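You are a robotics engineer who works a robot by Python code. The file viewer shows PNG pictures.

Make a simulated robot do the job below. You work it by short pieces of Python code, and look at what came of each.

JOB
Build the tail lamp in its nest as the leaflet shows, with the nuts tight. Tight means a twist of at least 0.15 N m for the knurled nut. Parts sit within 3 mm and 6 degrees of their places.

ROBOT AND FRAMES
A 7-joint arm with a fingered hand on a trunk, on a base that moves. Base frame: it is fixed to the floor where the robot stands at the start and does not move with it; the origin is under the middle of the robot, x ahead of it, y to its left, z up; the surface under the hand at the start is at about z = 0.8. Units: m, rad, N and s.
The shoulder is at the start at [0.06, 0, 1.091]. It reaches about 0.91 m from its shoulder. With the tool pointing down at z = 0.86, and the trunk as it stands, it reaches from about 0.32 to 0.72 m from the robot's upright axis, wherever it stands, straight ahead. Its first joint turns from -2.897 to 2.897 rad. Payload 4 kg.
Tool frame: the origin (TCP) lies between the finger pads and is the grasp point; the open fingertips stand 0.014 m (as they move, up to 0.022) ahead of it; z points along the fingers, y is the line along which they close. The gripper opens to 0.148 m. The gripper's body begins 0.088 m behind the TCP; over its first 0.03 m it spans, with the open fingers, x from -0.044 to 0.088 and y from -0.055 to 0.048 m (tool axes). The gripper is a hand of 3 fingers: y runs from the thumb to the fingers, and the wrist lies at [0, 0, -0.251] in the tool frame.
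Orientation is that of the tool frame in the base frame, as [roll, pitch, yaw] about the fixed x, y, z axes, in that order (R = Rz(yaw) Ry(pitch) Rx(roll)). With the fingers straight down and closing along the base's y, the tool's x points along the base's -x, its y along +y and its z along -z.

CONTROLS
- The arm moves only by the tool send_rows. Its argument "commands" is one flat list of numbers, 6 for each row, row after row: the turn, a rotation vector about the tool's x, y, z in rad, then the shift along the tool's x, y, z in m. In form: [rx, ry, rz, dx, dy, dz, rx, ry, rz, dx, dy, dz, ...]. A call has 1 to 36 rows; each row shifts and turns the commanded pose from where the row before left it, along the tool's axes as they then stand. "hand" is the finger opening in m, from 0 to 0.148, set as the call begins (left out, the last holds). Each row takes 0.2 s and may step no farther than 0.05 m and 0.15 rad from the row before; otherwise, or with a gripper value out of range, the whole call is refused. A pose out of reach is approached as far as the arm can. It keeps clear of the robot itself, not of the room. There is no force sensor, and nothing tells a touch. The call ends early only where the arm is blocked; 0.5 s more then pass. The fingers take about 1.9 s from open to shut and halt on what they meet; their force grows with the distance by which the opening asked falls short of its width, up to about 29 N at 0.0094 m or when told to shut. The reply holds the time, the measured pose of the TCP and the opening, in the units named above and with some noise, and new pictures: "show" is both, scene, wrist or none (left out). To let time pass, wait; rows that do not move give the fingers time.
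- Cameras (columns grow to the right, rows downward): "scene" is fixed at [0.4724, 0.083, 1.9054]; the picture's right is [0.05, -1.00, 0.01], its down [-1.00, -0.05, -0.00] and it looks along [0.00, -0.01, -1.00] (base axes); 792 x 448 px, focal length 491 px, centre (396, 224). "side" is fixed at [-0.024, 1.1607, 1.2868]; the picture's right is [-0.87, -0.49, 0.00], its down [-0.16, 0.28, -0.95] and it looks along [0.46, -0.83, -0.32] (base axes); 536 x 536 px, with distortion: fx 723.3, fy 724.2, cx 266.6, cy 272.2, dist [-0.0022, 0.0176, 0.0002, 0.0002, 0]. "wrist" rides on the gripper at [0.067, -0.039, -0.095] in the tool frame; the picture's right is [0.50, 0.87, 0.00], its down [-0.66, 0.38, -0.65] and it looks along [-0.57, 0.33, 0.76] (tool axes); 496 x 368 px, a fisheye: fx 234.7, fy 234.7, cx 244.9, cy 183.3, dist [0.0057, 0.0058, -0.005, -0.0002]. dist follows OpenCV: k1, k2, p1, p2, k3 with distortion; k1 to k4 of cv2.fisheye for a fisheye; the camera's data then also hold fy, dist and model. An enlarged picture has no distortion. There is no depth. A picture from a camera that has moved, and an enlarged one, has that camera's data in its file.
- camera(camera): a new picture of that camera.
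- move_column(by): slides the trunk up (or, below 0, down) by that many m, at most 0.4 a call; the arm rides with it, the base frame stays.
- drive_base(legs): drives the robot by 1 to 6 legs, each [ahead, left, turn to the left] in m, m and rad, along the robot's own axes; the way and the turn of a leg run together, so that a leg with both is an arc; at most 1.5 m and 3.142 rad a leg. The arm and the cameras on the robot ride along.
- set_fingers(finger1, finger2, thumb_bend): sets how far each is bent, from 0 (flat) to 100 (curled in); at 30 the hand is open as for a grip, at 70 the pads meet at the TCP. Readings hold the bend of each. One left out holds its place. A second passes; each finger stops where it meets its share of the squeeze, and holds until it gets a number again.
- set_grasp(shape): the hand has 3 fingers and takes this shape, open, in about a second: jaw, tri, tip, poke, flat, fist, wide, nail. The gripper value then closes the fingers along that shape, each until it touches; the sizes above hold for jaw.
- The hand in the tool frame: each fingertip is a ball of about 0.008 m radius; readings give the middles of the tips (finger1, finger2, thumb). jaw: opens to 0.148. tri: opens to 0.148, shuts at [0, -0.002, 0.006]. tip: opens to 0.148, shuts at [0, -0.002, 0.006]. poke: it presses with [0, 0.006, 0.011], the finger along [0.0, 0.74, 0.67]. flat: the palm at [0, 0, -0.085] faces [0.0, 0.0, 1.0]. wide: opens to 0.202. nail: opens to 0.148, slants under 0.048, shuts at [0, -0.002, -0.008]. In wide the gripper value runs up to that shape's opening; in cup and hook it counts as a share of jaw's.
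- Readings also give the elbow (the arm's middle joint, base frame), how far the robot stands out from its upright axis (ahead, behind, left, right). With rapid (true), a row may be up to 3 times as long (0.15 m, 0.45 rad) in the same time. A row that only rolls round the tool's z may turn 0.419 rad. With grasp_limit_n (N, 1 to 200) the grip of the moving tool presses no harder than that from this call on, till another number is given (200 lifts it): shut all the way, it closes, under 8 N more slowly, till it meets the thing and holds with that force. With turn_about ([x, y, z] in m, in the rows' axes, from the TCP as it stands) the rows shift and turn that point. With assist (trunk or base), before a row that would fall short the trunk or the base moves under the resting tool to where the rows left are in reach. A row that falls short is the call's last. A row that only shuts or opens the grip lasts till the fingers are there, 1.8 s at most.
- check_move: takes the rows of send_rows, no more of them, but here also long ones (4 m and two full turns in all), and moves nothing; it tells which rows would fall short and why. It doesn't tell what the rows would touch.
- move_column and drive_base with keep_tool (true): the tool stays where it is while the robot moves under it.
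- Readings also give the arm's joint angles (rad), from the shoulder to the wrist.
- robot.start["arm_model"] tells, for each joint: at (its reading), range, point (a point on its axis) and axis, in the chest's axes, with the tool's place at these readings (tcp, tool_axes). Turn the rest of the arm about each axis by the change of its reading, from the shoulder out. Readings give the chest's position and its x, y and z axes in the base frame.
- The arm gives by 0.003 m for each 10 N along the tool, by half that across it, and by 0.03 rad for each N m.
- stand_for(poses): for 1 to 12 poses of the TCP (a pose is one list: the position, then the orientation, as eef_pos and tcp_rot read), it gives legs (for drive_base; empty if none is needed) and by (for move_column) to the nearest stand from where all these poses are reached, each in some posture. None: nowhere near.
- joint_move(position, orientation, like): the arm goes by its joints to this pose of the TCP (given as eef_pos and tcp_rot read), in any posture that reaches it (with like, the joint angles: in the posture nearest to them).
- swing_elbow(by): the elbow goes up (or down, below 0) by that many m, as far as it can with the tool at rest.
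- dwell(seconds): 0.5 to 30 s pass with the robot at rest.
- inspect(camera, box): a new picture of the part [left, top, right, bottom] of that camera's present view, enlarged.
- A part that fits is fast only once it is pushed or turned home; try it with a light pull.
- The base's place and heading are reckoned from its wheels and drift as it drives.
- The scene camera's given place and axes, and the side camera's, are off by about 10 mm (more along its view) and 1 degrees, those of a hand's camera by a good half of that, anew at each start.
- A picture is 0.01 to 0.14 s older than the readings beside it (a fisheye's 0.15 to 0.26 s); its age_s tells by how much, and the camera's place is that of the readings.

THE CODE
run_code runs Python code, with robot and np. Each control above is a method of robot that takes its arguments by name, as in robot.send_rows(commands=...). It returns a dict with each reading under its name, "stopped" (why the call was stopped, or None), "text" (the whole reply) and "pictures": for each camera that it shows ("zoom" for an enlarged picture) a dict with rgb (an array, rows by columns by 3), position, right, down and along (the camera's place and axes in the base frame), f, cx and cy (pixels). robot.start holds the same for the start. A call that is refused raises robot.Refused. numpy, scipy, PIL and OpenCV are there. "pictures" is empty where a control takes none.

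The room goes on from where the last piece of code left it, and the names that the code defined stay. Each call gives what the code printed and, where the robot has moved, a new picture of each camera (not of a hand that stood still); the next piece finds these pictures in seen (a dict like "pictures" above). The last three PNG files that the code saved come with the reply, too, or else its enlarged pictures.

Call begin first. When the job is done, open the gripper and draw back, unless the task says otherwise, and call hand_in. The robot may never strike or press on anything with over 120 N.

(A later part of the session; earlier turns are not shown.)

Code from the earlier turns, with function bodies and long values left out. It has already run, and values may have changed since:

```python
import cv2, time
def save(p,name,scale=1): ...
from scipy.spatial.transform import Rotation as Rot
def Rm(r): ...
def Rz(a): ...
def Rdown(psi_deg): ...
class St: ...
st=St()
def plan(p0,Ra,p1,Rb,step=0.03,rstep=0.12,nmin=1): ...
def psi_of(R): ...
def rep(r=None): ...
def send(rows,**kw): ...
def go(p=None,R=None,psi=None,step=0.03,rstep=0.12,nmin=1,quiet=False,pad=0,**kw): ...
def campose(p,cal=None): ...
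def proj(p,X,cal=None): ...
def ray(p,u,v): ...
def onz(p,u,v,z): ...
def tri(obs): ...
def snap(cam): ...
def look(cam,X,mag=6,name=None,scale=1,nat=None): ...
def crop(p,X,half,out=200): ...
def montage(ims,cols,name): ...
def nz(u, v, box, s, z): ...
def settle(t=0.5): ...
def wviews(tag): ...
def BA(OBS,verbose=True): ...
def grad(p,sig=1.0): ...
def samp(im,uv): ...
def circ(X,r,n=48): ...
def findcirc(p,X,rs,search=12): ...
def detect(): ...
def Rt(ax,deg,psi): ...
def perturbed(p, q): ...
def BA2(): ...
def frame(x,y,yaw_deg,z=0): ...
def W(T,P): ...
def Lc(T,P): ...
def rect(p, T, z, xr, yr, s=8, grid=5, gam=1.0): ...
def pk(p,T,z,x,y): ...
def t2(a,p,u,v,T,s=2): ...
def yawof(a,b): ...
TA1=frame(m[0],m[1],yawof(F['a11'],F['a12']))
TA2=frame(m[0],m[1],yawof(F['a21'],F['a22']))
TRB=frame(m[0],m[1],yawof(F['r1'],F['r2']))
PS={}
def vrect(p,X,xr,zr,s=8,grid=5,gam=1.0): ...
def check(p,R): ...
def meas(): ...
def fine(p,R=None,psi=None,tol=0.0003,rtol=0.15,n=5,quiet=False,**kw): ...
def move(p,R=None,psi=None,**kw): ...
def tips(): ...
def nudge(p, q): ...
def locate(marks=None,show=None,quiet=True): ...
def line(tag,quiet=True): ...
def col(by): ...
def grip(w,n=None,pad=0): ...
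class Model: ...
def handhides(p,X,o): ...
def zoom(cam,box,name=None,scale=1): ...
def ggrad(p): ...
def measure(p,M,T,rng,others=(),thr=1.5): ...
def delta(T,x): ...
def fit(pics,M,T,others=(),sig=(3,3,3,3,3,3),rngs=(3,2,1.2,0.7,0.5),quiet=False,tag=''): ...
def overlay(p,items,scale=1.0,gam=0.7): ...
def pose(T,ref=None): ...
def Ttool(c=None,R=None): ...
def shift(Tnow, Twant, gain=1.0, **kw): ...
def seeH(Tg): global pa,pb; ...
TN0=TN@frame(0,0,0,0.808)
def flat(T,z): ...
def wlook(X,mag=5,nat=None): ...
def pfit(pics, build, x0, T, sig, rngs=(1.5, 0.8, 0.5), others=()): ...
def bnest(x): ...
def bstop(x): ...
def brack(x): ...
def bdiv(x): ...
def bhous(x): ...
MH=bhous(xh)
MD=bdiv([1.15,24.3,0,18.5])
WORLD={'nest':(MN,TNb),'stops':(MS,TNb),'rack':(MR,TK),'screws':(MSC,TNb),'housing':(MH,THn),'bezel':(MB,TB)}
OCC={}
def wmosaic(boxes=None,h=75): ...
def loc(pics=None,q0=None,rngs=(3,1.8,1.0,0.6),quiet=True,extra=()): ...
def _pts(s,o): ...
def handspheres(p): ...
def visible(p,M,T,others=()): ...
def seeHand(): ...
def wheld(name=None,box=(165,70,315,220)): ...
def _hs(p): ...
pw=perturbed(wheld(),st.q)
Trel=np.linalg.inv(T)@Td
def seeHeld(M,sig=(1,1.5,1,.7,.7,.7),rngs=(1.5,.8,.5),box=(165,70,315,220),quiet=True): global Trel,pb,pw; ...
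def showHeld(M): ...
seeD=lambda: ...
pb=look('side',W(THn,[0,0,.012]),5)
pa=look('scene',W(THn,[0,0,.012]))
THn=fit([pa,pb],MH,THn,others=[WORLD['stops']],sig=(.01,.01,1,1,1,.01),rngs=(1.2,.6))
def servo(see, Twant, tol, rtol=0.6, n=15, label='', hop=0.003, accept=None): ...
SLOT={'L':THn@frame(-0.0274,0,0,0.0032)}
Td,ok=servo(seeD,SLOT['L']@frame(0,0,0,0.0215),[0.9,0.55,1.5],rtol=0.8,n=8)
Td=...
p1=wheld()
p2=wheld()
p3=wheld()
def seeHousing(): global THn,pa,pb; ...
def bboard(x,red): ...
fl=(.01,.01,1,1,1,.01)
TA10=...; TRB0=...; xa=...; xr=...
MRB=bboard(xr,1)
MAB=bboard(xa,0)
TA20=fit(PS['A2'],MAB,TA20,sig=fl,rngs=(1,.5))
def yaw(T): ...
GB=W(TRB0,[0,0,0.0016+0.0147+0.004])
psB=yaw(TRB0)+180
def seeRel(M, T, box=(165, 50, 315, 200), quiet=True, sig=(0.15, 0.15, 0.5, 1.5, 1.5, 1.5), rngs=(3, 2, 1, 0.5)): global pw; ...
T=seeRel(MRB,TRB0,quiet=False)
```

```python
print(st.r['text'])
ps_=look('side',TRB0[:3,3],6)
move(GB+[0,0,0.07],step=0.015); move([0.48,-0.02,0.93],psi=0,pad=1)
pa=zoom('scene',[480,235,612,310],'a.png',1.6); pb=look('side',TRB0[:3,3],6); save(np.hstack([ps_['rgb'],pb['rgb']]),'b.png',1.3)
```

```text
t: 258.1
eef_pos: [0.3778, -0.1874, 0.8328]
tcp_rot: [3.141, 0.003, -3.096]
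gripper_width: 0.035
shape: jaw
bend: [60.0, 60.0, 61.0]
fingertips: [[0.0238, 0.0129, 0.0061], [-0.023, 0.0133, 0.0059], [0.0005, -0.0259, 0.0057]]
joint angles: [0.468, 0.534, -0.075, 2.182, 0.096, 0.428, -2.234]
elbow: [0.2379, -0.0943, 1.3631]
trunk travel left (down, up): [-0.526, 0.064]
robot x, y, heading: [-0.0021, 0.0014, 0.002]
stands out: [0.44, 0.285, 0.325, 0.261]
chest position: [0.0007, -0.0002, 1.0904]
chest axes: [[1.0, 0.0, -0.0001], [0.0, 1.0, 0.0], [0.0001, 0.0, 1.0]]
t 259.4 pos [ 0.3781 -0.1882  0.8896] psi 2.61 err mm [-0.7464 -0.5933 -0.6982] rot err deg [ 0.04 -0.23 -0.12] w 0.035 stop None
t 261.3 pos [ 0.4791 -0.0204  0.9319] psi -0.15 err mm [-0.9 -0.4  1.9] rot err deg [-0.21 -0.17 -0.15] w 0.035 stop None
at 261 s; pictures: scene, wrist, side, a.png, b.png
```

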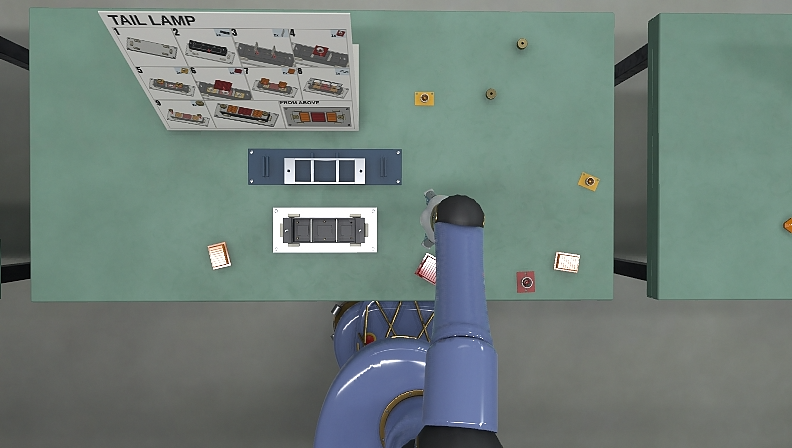

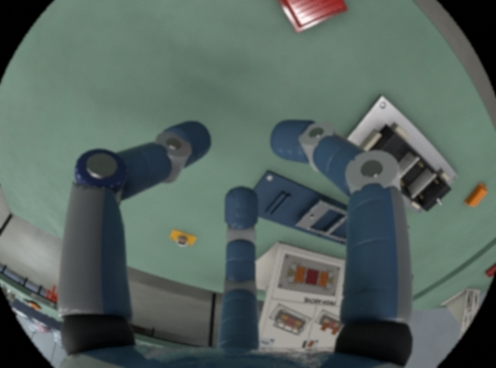

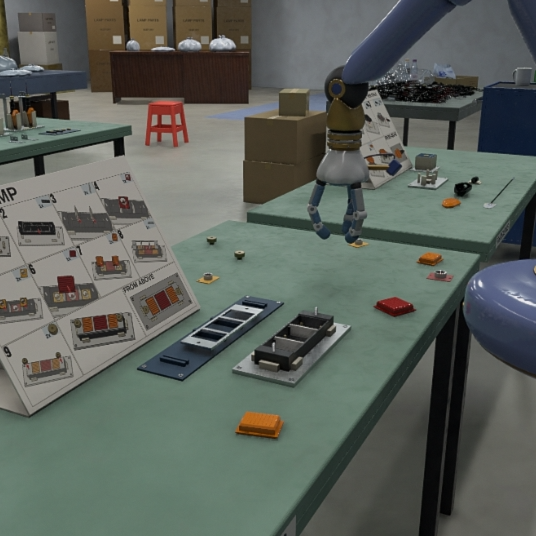

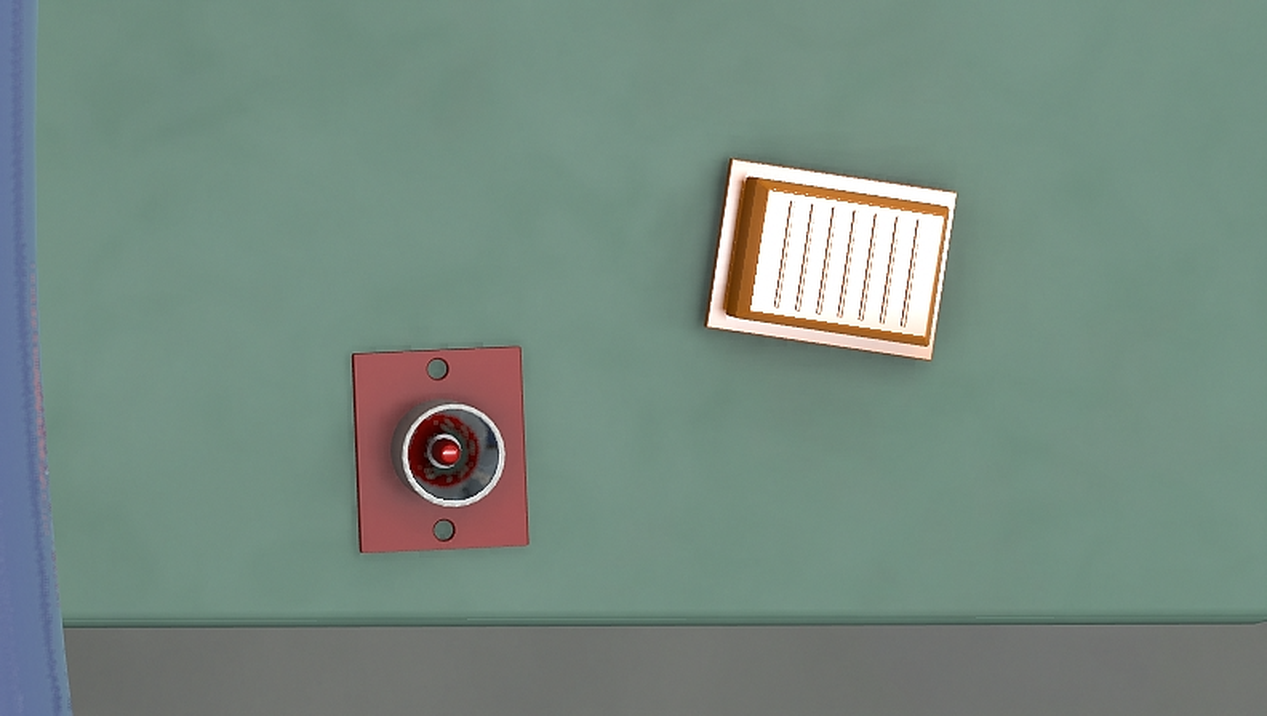

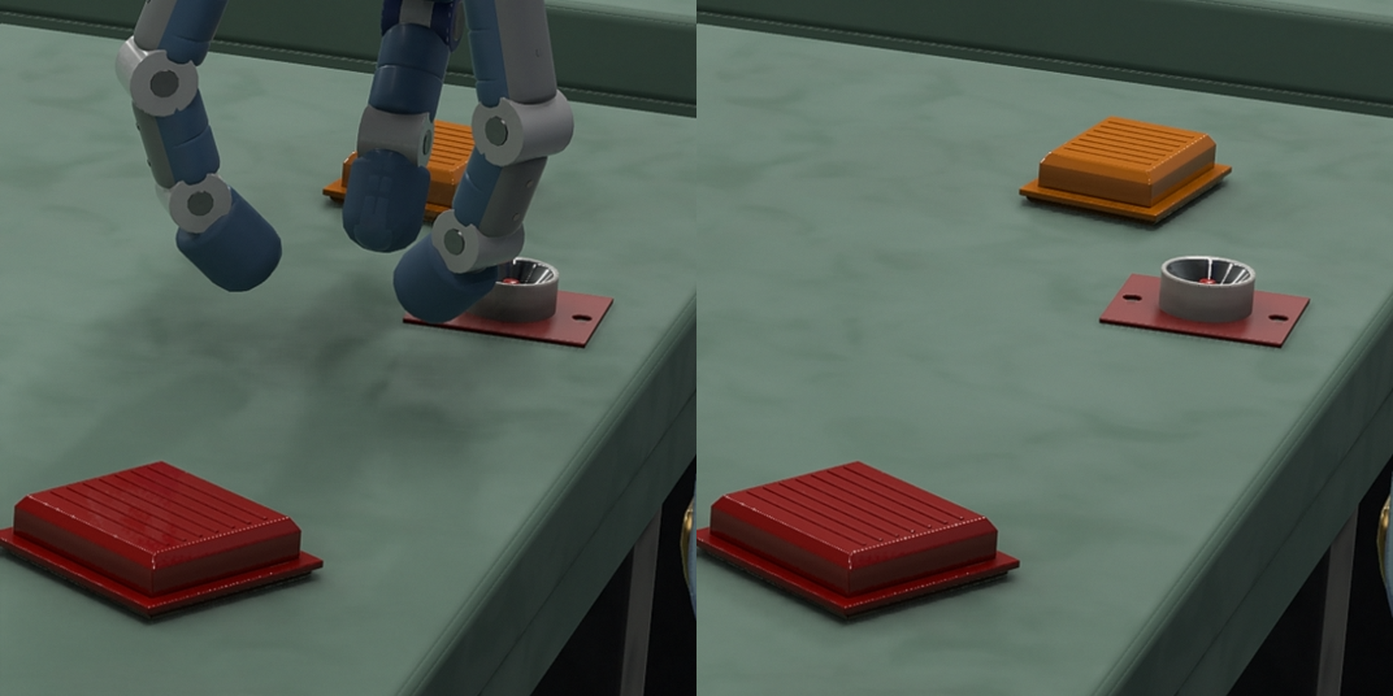

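```python
xr[4]=0; MRB=bboard(xr,1)
a=onz(pa,437/1.6,368/1.6,.8016); b=onz(pa,443/1.6,530/1.6,.8016); m=(a+b)/2
TRB0=fit([pa,pb],MRB,frame(m[0],m[1],yawof(a,b),0.8),sig=fl,rngs=(1.5,1,.5)); print(pose(TRB0))
GB=W(TRB0,[0,0,0.0016+0.0147+0.004]); psB=yaw(TRB0)+180
move(GB+[0,0,0.07],psi=psB,hand=0.036,pad=1); move(GB+[0,0,0.025],step=0.01,pad=2); settle()
T=seeRel(MRB,TRB0,quiet=False); print(pose(T,TRB0)); save(overlay(pw,[(MRB,st.Ta)],2),'a.png')
```

```text
fit n 555 med 0.10 d deg [ 0.   -0.    0.17] mm [0.31 0.45 0.  ] sd [0.01 0.01 0.11] [0.02 0.03 0.01]
mm [ 350.84 -233.86  800.  ] deg [   0.     -0.   -174.78]
t 263.8 pos [ 0.3494 -0.2353  0.89  ] psi 5.25 err mm [-1.4356 -1.4362 -0.3021] rot err deg [-0.17 -0.42  0.03] w 0.035 stop None
t 265.2 pos [ 0.3509 -0.2333  0.845 ] psi 5.25 err mm [ 0.0644  0.5638 -0.3021] rot err deg [-0.18 -0.3   0.03] w 0.035 stop None
 fit n 243 med 0.08 d deg [ 0.09 -0.14 -0.02] mm [0.6  0.46 1.41] sd [0.13 0.13 0.13] [0.1  0.05 0.2 ]
mm [-0.71 -0.94 43.69] deg [-179.89    0.54    0.04]
at 266 s; pictures: scene, wrist, side, a.png
```

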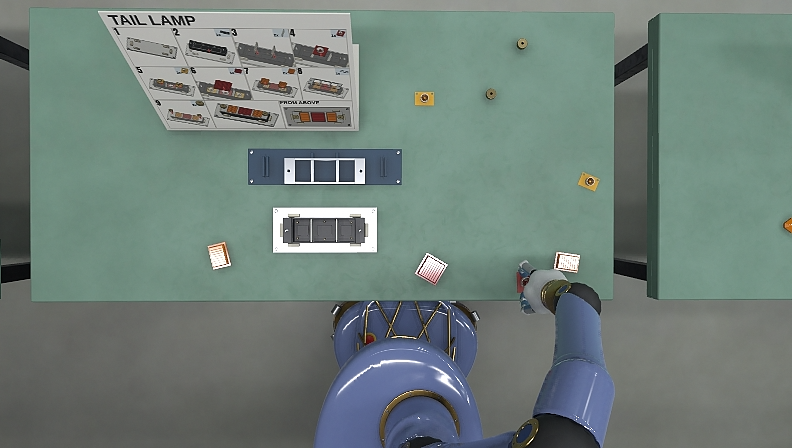

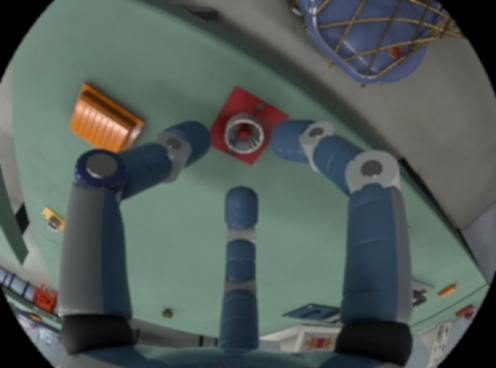

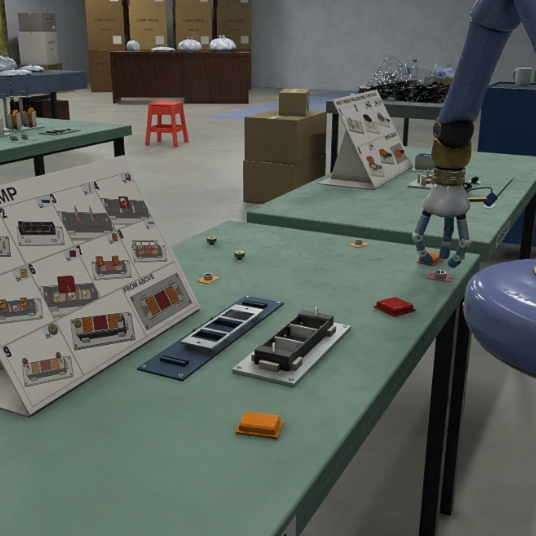

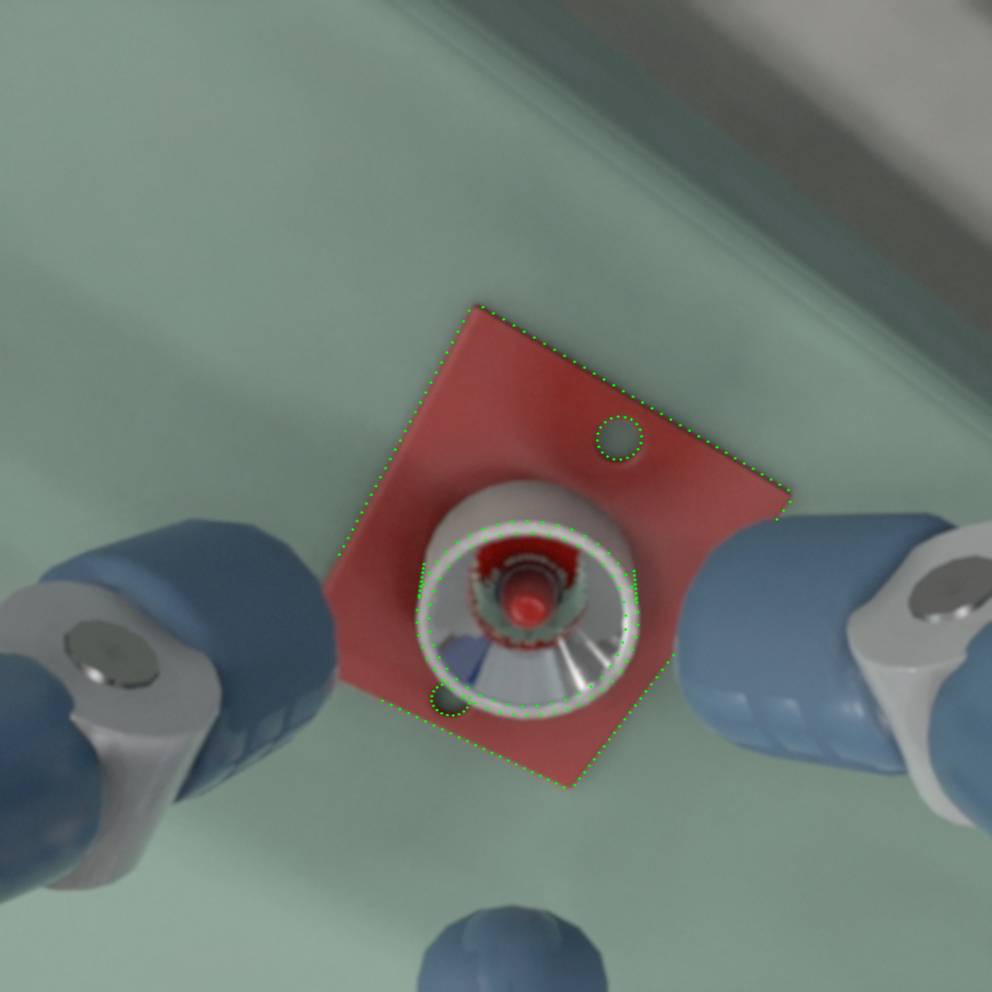

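```python
move(GB,step=0.006,pad=2)
def seeB():
    T=seeRel(MRB,TRB0,sig=(.1,.1,.5,1.5,1.5,.15)); print('   read z',st.r['eef_pos'][2]); return T
T,ok=servo(seeB,Ttool(GB,Rdown(psB)),[0.8,0.8,0.6],n=8)
grip(0.0,3); settle(1.0); print(st.r['gripper_width'],st.r['bend'],tips())
Tb=fit([wheld(box=(165,50,315,200))],MRB,st.Ta,sig=(1,1,2,1.5,1.5,.3)); print(pose(Tb,TRB0))
go(st.p+[0,0,0.004],step=0.002,pad=2)
for i in range(3):
    pw=wheld(box=(165,50,315,200)); pb=look('side',TRB0[:3,3],6)
    Tb=fit([pw],MRB,Tb if i else Tb@frame(0,0,0,.004),sig=(3,3,2,1.5,1.5,1.5),rngs=(2,1,.5),quiet=True); print(st.r['t'],pose(Tb,TRB0),'rel',pose(Tb,Ttool()),tips()); settle(2)
save(overlay(pw,[(MRB,Tb)],2),'a.png'); save(overlay(pb,[(MRB,Tb)],2),'b.png')
```

```text
t 267.2 pos [ 0.3498 -0.2355  0.8213] psi 5.25 err mm [-1.0356 -1.6362  0.9979] rot err deg [-0.18 -0.3   0.03] w 0.035 stop None
   read z 0.8213
 0 e mm [-0.55 -2.14 -1.13] deg [ 0.17 -0.39 -0.43] 
   read z 0.8187
 1 e mm [-0.67  0.41  1.47] deg [0.1  0.26 0.13] 
   read z 0.822
 2 e mm [-1.04  1.23 -1.76] deg [0.11 0.25 0.29] 
   read z 0.8192
 3 e mm [2.14 0.85 1.2 ] deg [0.16 0.29 0.71] 
   read z 0.8197
 4 e mm [0.62 1.88 0.61] deg [-0.24  0.23  0.74] 
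   read z 0.819
 5 e mm [-0.97  1.1   1.2 ] deg [-0.25 -0.26 -0.32] 
   read z 0.8205
 6 e mm [-0.08 -0.   -0.08] deg [-0.2  -0.22  0.38] OK
grip t 275.5 w 0.018 [65.0, 65.0, 65.0] [[15.2, 9.1, 5.9], [-15.4, 9.0, 6.2], [-0.1, -16.4, 6.0]]
0.0185 [64.0, 65.0, 65.0] [[16.2, 9.0, 5.7], [-15.4, 9.0, 6.2], [-0.1, -16.4, 6.0]]
 fit n 110 med 0.06 d deg [-0.05  0.81  0.  ] mm [ 0.03 -0.65  0.3 ] sd [0.49 0.34 0.2 ] [0.14 0.09 0.25]
mm [-0.27 -0.89  0.43] deg [-0.06  0.77  0.18]
t 277.4 pos [ 0.3499 -0.2331  0.8243] psi 5.02 err mm [-0.1175  0.3621  0.2035] rot err deg [ 0.08 -0.24 -0.24] w 0.017 stop None
277.4 mm [0.2  0.7  4.94] deg [ 0.64 -0.26 -0.65] rel mm [-0.61 -1.65 19.35] deg [-179.04    0.43    0.45] [[10.8, 5.9, 4.7], [-11.6, 7.0, 4.5], [0.1, -12.8, 3.9]]
279.4 mm [0.43 1.7  4.53] deg [ 2.31 -1.1  -2.23] rel mm [-0.29 -2.5  19.76] deg [-177.47    1.26    2.03] [[10.8, 5.9, 4.7], [-11.6, 7.0, 4.5], [0.1, -12.8, 3.9]]
281.4 mm [1.38 2.52 3.45] deg [ 3.56  2.   -2.57] rel mm [ 0.66 -3.33 20.83] deg [-176.23   -1.83    2.37] [[10.8, 5.9, 4.7], [-11.6, 7.0, 4.5], [0.1, -12.8, 3.9]]
at 283 s; pictures: scene, wrist, side, a.png, b.png
```

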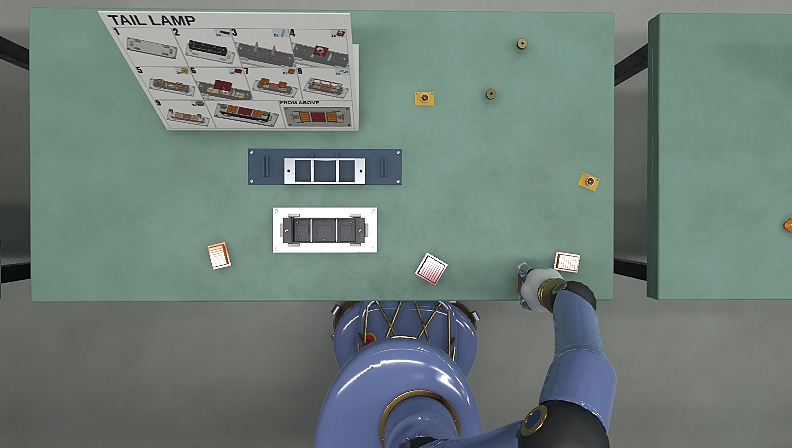

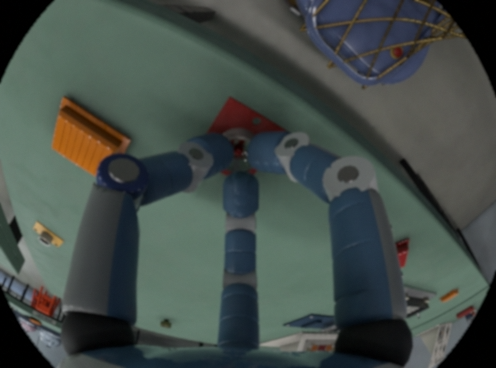

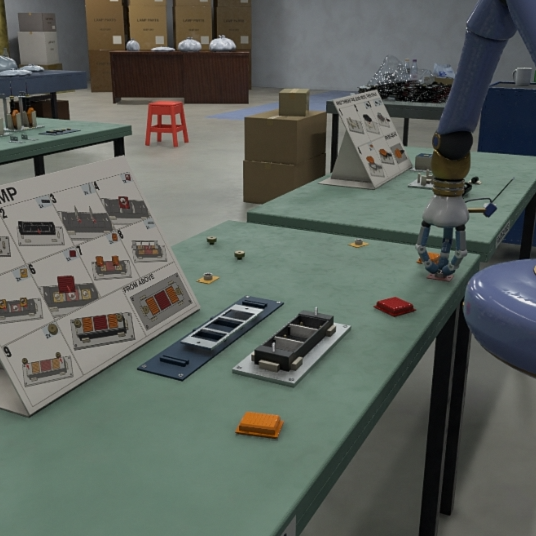

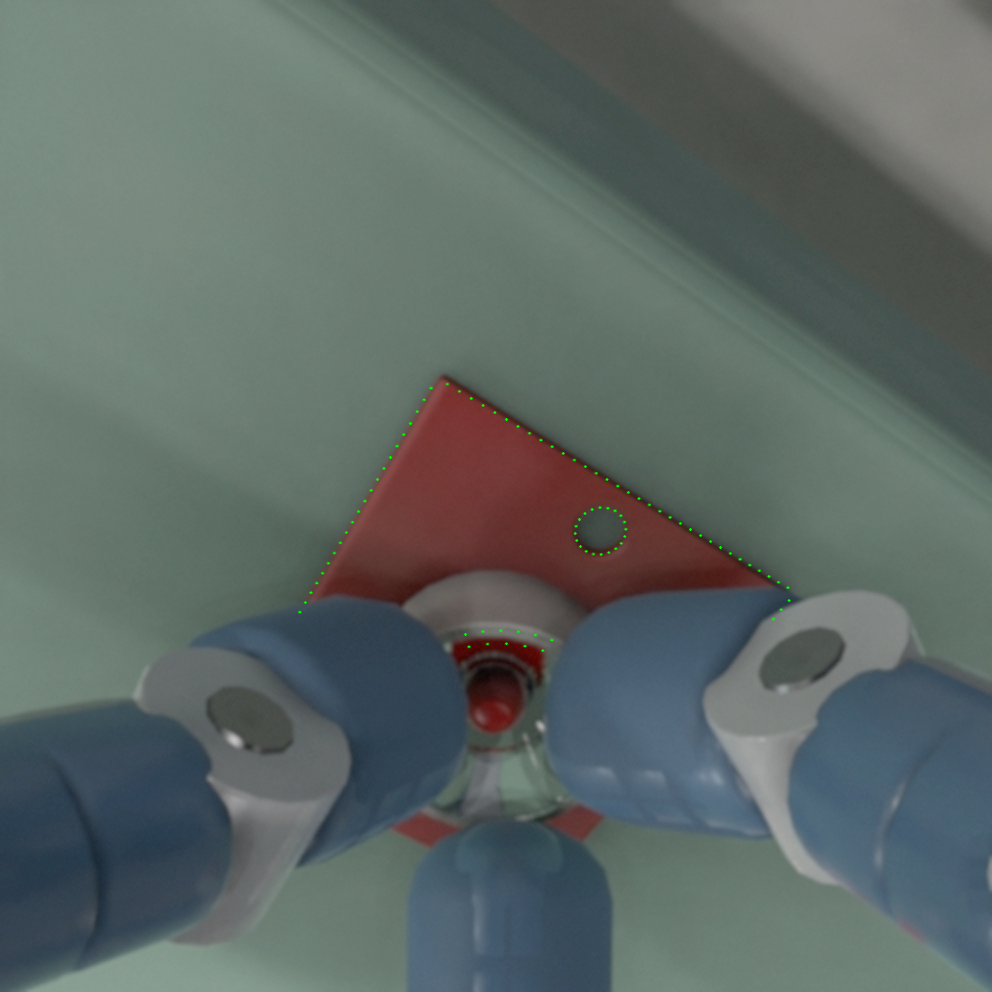

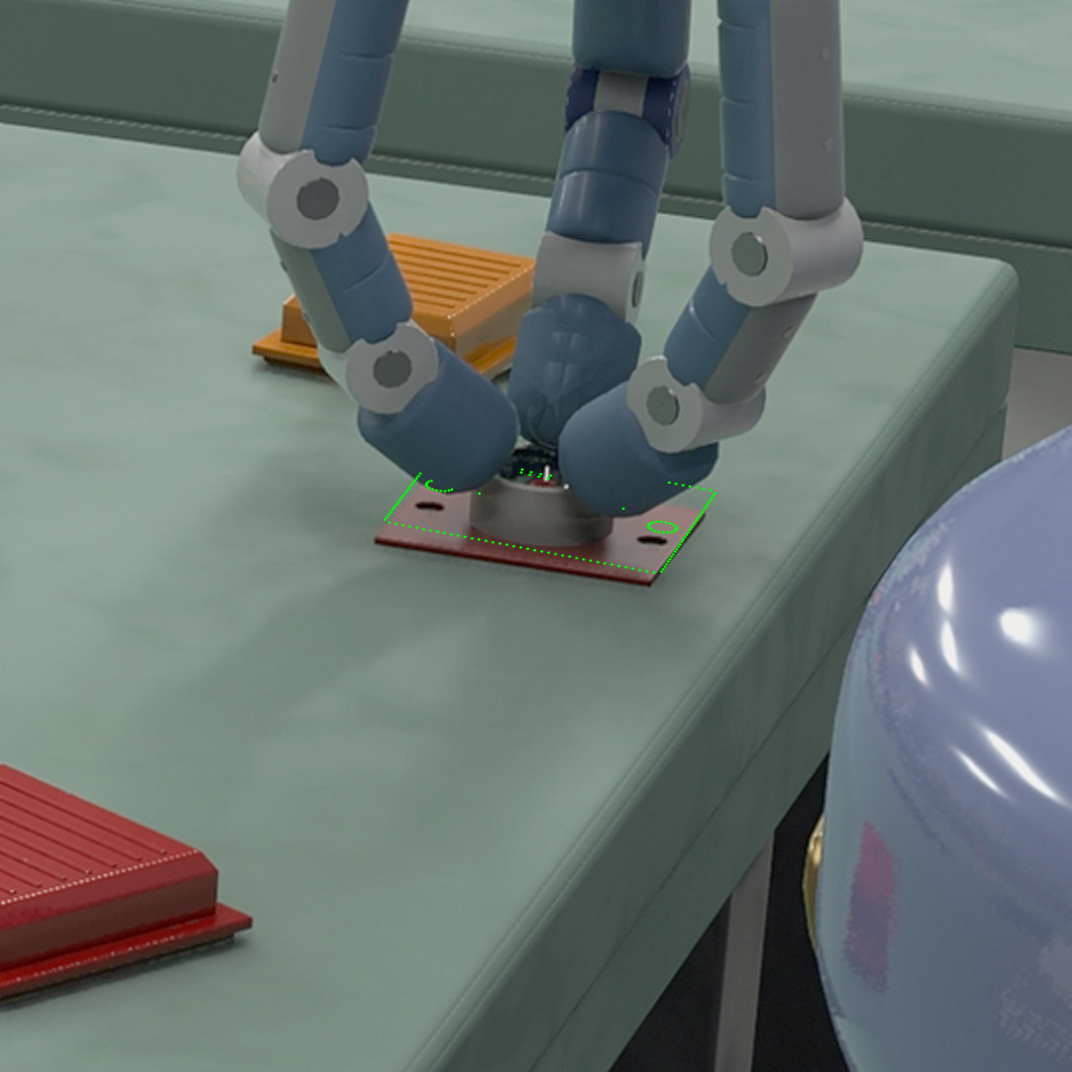

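```python
grip(0.036); settle()
pb=look('side',TRB0[:3,3],6); pa=look('scene',TRB0[:3,3],6)
TRB0=fit([pa,pb],MRB,TRB0,sig=fl,rngs=(1.5,1,.5)); print(pose(TRB0))
GB=W(TRB0,[0,0,0.0168]); psB=yaw(TRB0)+180
move(GB,psi=psB,step=0.004,pad=2)
def seeB(M=MRB,T0=None):
    T=seeRel(M,TRB0 if T0 is None else T0,sig=(.1,.1,.5,1.5,1.5,.15)); print('   read z',st.r['eef_pos'][2]); return T
T,ok=servo(seeB,Ttool(GB,Rdown(psB)),[1.0,1.0,0.6],rtol=1,n=8)
grip(0.0,3); settle(1.0); print(st.r['gripper_width'],st.r['bend'],tips())
go(st.p+[0,0,0.005],step=0.002,pad=2)
Tb=TRB0@frame(0,0,0,.004)
for i in range(3):
    pw=wheld(box=(165,50,315,200)); pb=look('side',TRB0[:3,3],6)
    Tb=fit([pb],MRB,Tb,sig=(2,2,2,1,1,2.5),rngs=(3,2,1,.5),quiet=True); print(st.r['t'],pose(Tb,TRB0),'rel',pose(Tb,Ttool()),tips()); settle(2)
save(overlay(pw,[(MRB,Tb)],2),'a.png'); save(overlay(pb,[(MRB,Tb)],2),'b.png')
```

```text
grip t 284.4 w 0.0371 [60.0, 60.0, 60.0] [[22.9, 13.1, 5.8], [-23.3, 13.0, 5.7], [0.4, -25.9, 6.5]]
 fit n 243 med 0.17 d deg [-0.   -0.   -2.28] mm [-0.18  1.76  0.01] sd [0.01 0.01 0.24] [0.05 0.05 0.01]
mm [ 351.17 -235.6   800.01] deg [   0.     -0.   -177.06]
t 285.8 pos [ 0.3517 -0.2357  0.8175] psi 2.90 err mm [ 0.5295 -0.096   0.6927] rot err deg [-0.2  -0.07 -0.05] w 0.0371 stop None
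   read z 0.8175
 0 e mm [-1.34  0.07 -0.73] deg [ 0.19 -0.15 -0.47] 
   read z 0.8184
 1 e mm [ 0.91  0.86 -1.43] deg [ 0.11 -0.13  0.4 ] 
   read z 0.8153
 2 e mm [ 0.4  -0.21  1.62] deg [-0.02 -0.04  0.38] 
   read z 0.8176
 3 e mm [ 0.97 -0.58 -0.9 ] deg [-0.07 -0.18  0.27] 
   read z 0.8177
 4 e mm [ 0.83 -0.58 -1.  ] deg [-0.08 -0.19  0.22] 
   read z 0.8178
 5 e mm [ 1.6  -0.42 -0.99] deg [ 0.02 -0.17 -0.12] 
   read z 0.8168
 6 e mm [-0.58 -0.19  0.12] deg [-0.1  -0.14 -0.2 ] OK
grip t 293.6 w 0.0207 [64.0, 65.0, 65.0] [[17.5, 10.4, 6.8], [-14.9, 9.4, 4.3], [0.4, -17.0, 5.9]]
0.0207 [64.0, 65.0, 65.0] [[17.5, 10.4, 6.8], [-14.7, 9.5, 5.2], [0.4, -17.0, 5.9]]
t 295.7 pos [ 0.3513 -0.2356  0.821 ] psi 2.90 err mm [-0.3638  0.0692  0.6646] rot err deg [-0.22 -0.39 -0.09] w 0.0203 stop None
295.7 mm [-0.93 -0.2   4.2 ] deg [ 0.91  1.15 -1.22] rel mm [-0.76  0.22 16.79] deg [-179.12   -1.03    1.17] [[17.5, 10.4, 6.8], [-14.7, 9.5, 5.2], [0.4, -17.0, 5.9]]
297.7 mm [-1.04 -0.27  4.3 ] deg [ 1.65  0.79 -0.82] rel mm [-0.88  0.28 16.69] deg [-178.38   -0.67    0.78] [[17.5, 10.4, 6.8], [-15.5, 9.3, 4.5], [0.4, -17.0, 5.9]]
299.7 mm [-0.98 -0.3   4.48] deg [ 2.14  0.78 -0.81] rel mm [-0.82  0.31 16.52] deg [-177.89   -0.66    0.77] [[17.5, 10.4, 6.8], [-15.5, 9.3, 4.5], [0.4, -17.0, 5.9]]
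at 302 s; pictures: scene, wrist, side, a.png, b.png
```

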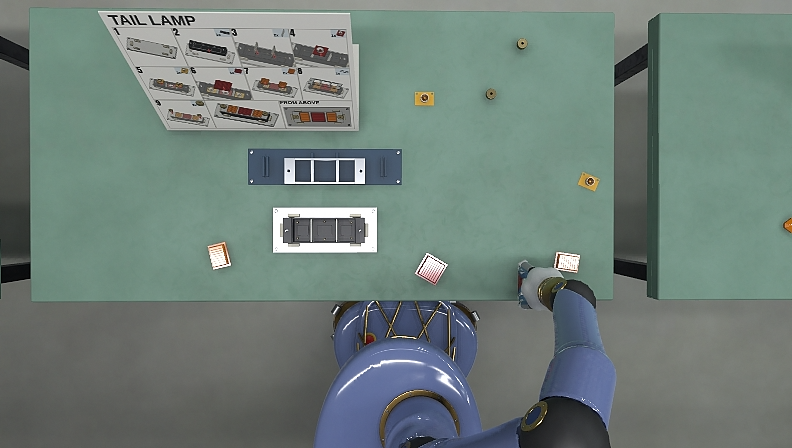

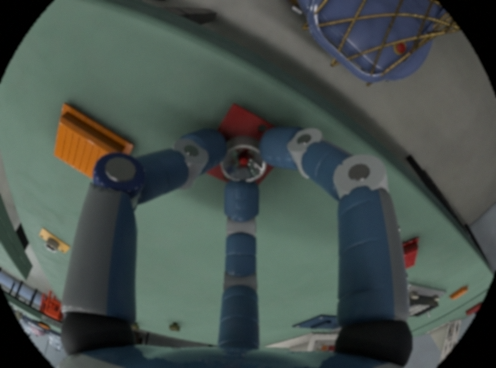

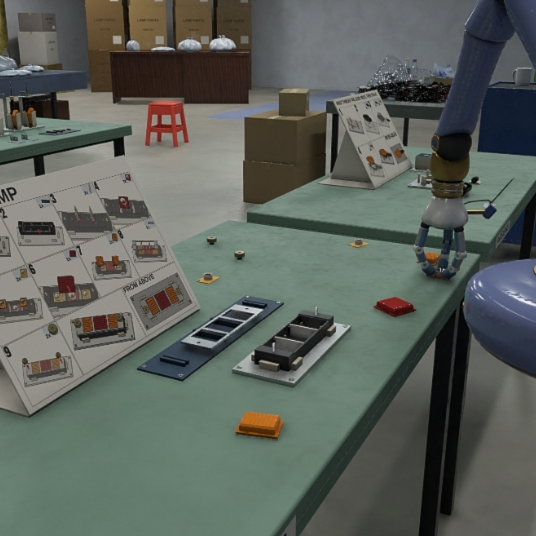

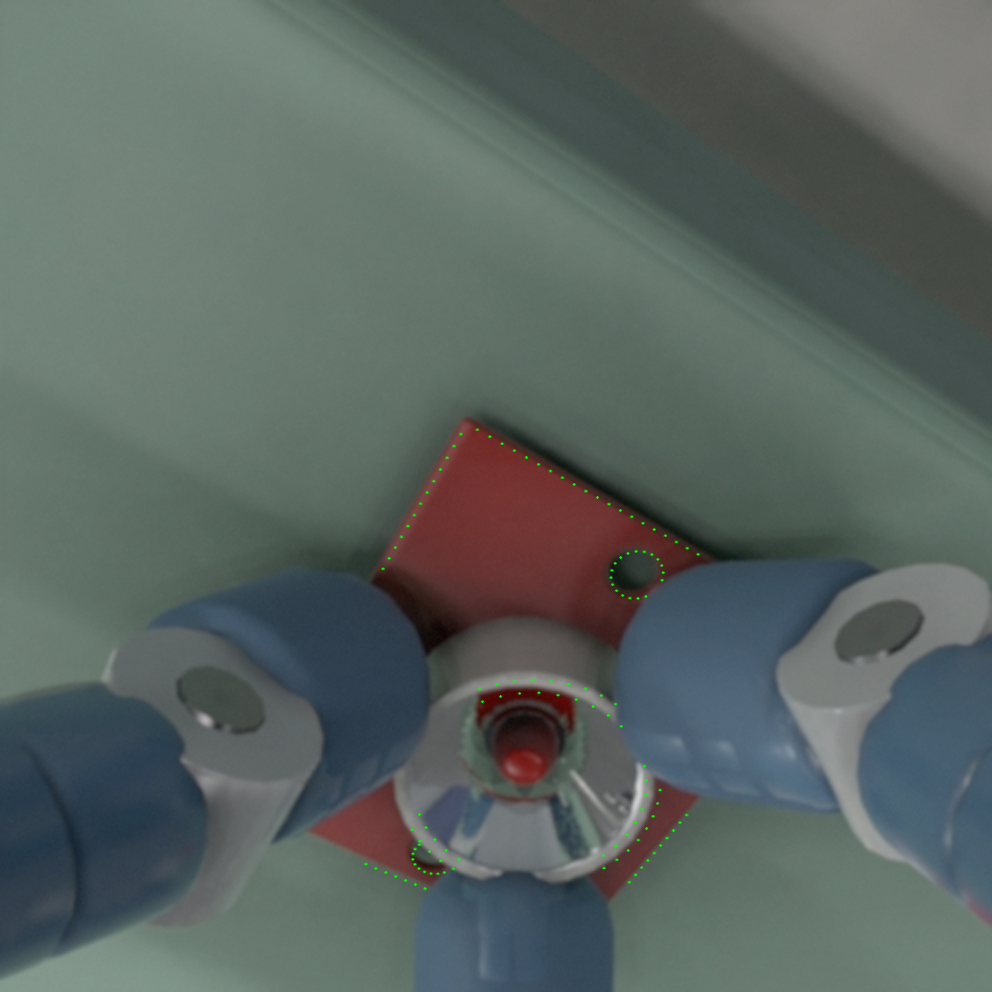

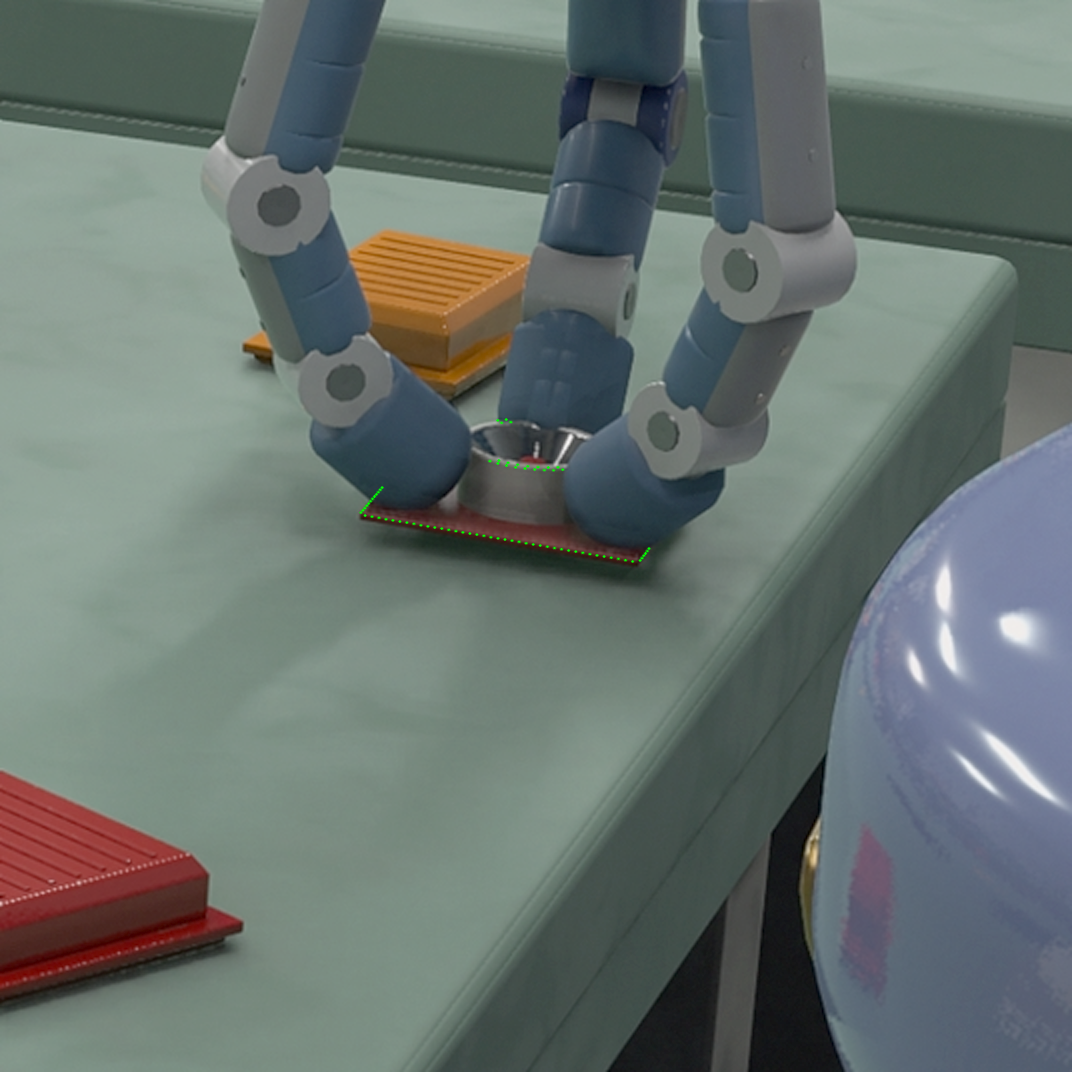

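```python
BX=(165,70,315,220)
w0=wheld(box=BX); s0=look('side',TRB0[:3,3],6)
print(np.abs(cv2.GaussianBlur(wheld(box=(165,50,315,200))['rgb'].astype(float)-pw['rgb'],(0,0),2)).max())
grip(0.030); settle(); print(tips())
w1=wheld(box=BX); s1=look('side',TRB0[:3,3],6); c1=look('scene',TRB0[:3,3],6)
def reltest(M,Tb,w0,s0,w1,s1,c1):
    T1=fit([s1,c1],M,flat(Tb,0.8),sig=fl,rngs=(2,1,.5))
    Ta=fit([w1],M,T1,sig=(.1,.1,.3,1.5,1.5,1),rngs=(2,1,.5))
    D=T1@np.linalg.inv(Ta); c=w0['tcp'][0]; q=np.concatenate([Rot.from_matrix(D[:3,:3]).as_rotvec(),W(D,c)-c])
    T0=fit([perturbed(w0,q),s0],M,Tb,sig=(2,2,2,1,1,1),rngs=(1.5,1,.5))
    print('before, in the frame of after:',pose(T0,T1))
    save(np.hstack([overlay(perturbed(w0,q),[(M,T0)],1.4),overlay(perturbed(w1,q),[(M,T1)],1.4)]),'a.png')
    return T1
TRB0=reltest(MRB,Tb,w0,s0,w1,s1,c1)
```

```text
16.452388107742763
grip t 302.9 w 0.0287 [62.0, 62.0, 62.0] [[20.7, 12.7, 5.7], [-18.7, 11.3, 5.9], [0.1, -22.6, 6.3]]
[[20.7, 12.7, 5.7], [-20.1, 11.3, 6.1], [0.1, -22.6, 6.3]]
 fit n 186 med 0.12 d deg [-0.    0.   -1.01] mm [0.74 0.09 0.  ] sd [0.01 0.01 0.2 ] [0.08 0.05 0.01]
 fit n 192 med 0.13 d deg [ 0.04 -0.06 -0.15] mm [0.12 0.85 0.27] sd [0.1  0.09 0.15] [0.12 0.08 0.21]
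 fit n 196 med 0.09 d deg [-1.51 -0.11 -0.21] mm [ 0.12 -0.44 -0.36] sd [0.3  0.16 0.18] [0.08 0.06 0.09]
before, in the frame of after: mm [-0.61 -0.52  4.1 ] deg [0.63 0.67 0.79]
at 303 s; pictures: scene, wrist, side, a.png
```

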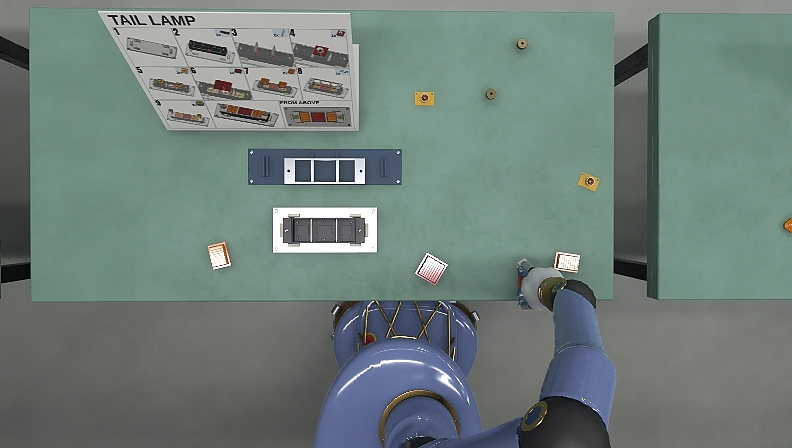

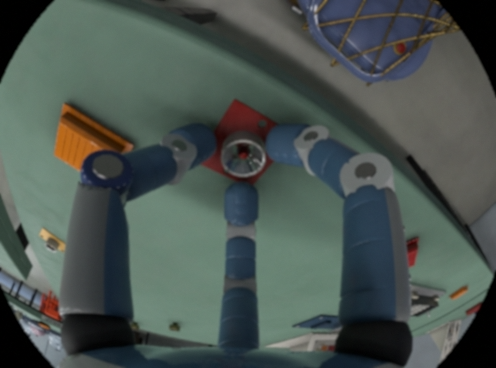

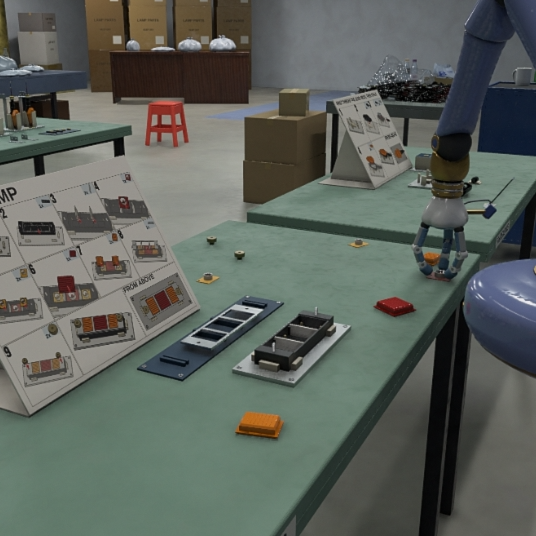

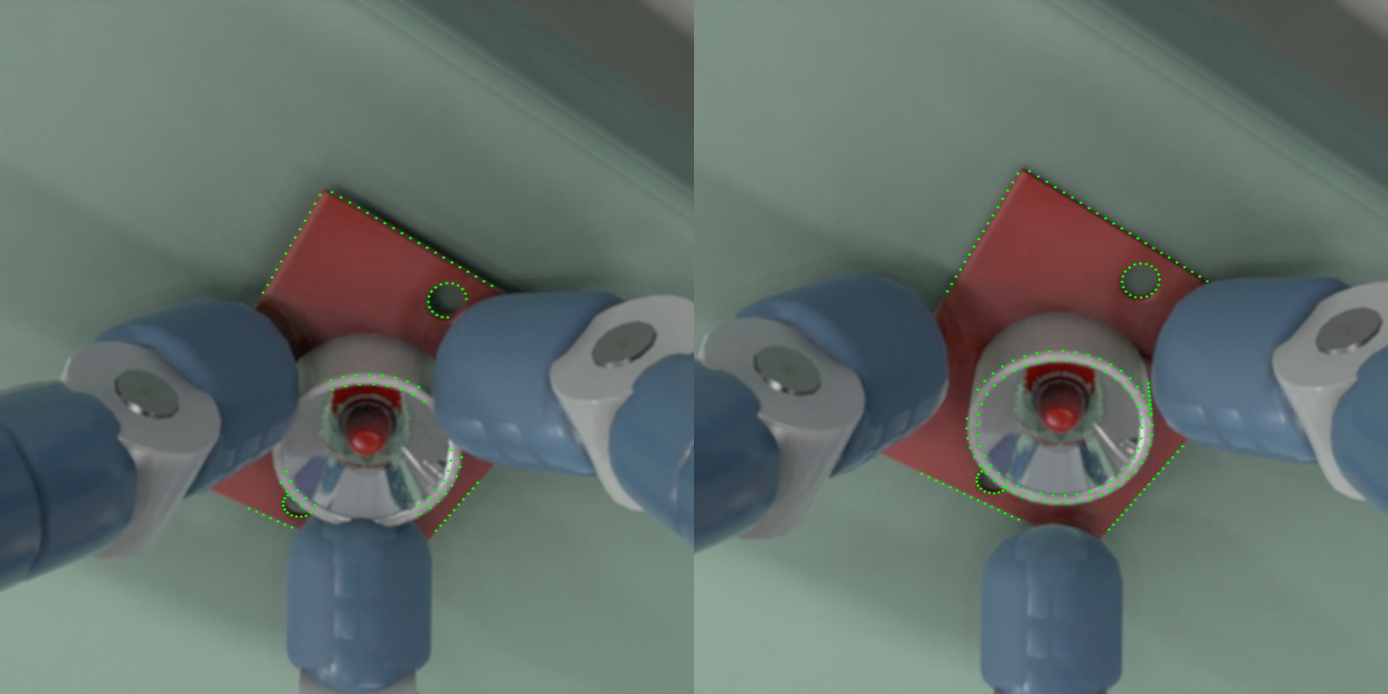

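```python
def pickcup(M,T0,psi,force,wopen,zg=0.0168):
    G=W(T0,[0,0,zg]); move(G,psi=psi,step=0.004,pad=2,hand=wopen,quiet=True)
    T,ok=servo(lambda:seeRel(M,T0,sig=(.1,.1,.5,1.5,1.5,.15)),Ttool(G,Rdown(psi)),[0.9,0.9,0.7],rtol=1.5,n=10)
    grip(0.0,force); settle(1.0); print(st.r['gripper_width'],st.r['bend'],tips())
pickcup(MRB,TRB0,psB,1.2,0.034)
go(st.p+[0,0,0.005],step=0.002,pad=2); settle(1); print(tips())
w0=wheld(box=BX); s0=look('side',TRB0[:3,3],6)
Tb=fit([s0],MRB,TRB0@frame(0,0,0,.004),sig=(1,1,1,.7,.7,2.5),rngs=(3,2,1,.5)); print(pose(Tb,Ttool()))
grip(0.030); settle(); print(tips())
w1=wheld(box=BX); s1=look('side',TRB0[:3,3],6); c1=look('scene',TRB0[:3,3],6)
TRB0=reltest(MRB,Tb,w0,s0,w1,s1,c1)
```

```text
0 e mm [-0.66 -0.76 -1.41] deg [ 0.01 -0.18  0.19] 
 1 e mm [-0.67 -0.63 -1.55] deg [ 0.01 -0.18  0.14] 
 2 e mm [ 0.21  0.24 -0.14] deg [ 0.01 -0.17  0.3 ] OK
grip t 306.6 w 0.0221 [64.0, 65.0, 64.0] [[16.9, 10.0, 5.9], [-15.9, 9.2, 5.4], [0.3, -18.9, 6.1]]
0.0221 [64.0, 64.0, 65.0] [[16.9, 10.0, 5.9], [-15.9, 9.2, 5.4], [0.3, -17.2, 5.6]]
t 308.6 pos [ 0.3504 -0.2347  0.8208] psi 2.90 err mm [-0.0941 -0.2055  0.8972] rot err deg [-0.02 -0.35 -0.27] w 0.0216 stop None
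[[16.9, 10.0, 5.9], [-15.9, 9.2, 5.4], [0.3, -17.2, 5.6]]
 fit n 77 med 0.06 d deg [ 0.02  1.68 -0.21] mm [-0.65 -0.23  0.16] sd [0.47 0.23 0.64] [0.26 0.67 0.28]
mm [-1.59 -0.51 16.54] deg [179.99  -1.56   1.98]
grip t 310.6 w 0.0284 [62.0, 62.0, 62.0] [[19.8, 11.3, 5.9], [-18.0, 10.8, 6.2], [0.6, -23.1, 6.4]]
[[19.8, 11.3, 5.9], [-20.1, 11.0, 6.1], [0.6, -23.1, 6.4]]
 fit n 177 med 0.20 d deg [ 0.    0.   -2.71] mm [-0.   -0.63 -0.  ] sd [0.01 0.01 0.26] [0.09 0.07 0.01]
 fit n 193 med 0.13 d deg [ 0.02 -0.06 -0.69] mm [ 0.28 -0.43 -0.19] sd [0.1  0.09 0.2 ] [0.12 0.08 0.21]
 fit n 189 med 0.13 d deg [ 0.77 -0.52 -1.77] mm [ 0.66 -0.72  0.55] sd [0.33 0.16 0.19] [0.08 0.07 0.11]
before, in the frame of after: mm [ 0.68 -0.06  4.69] deg [0.74 1.17 0.94]
at 311 s; pictures: scene, wrist, side, a.png
```

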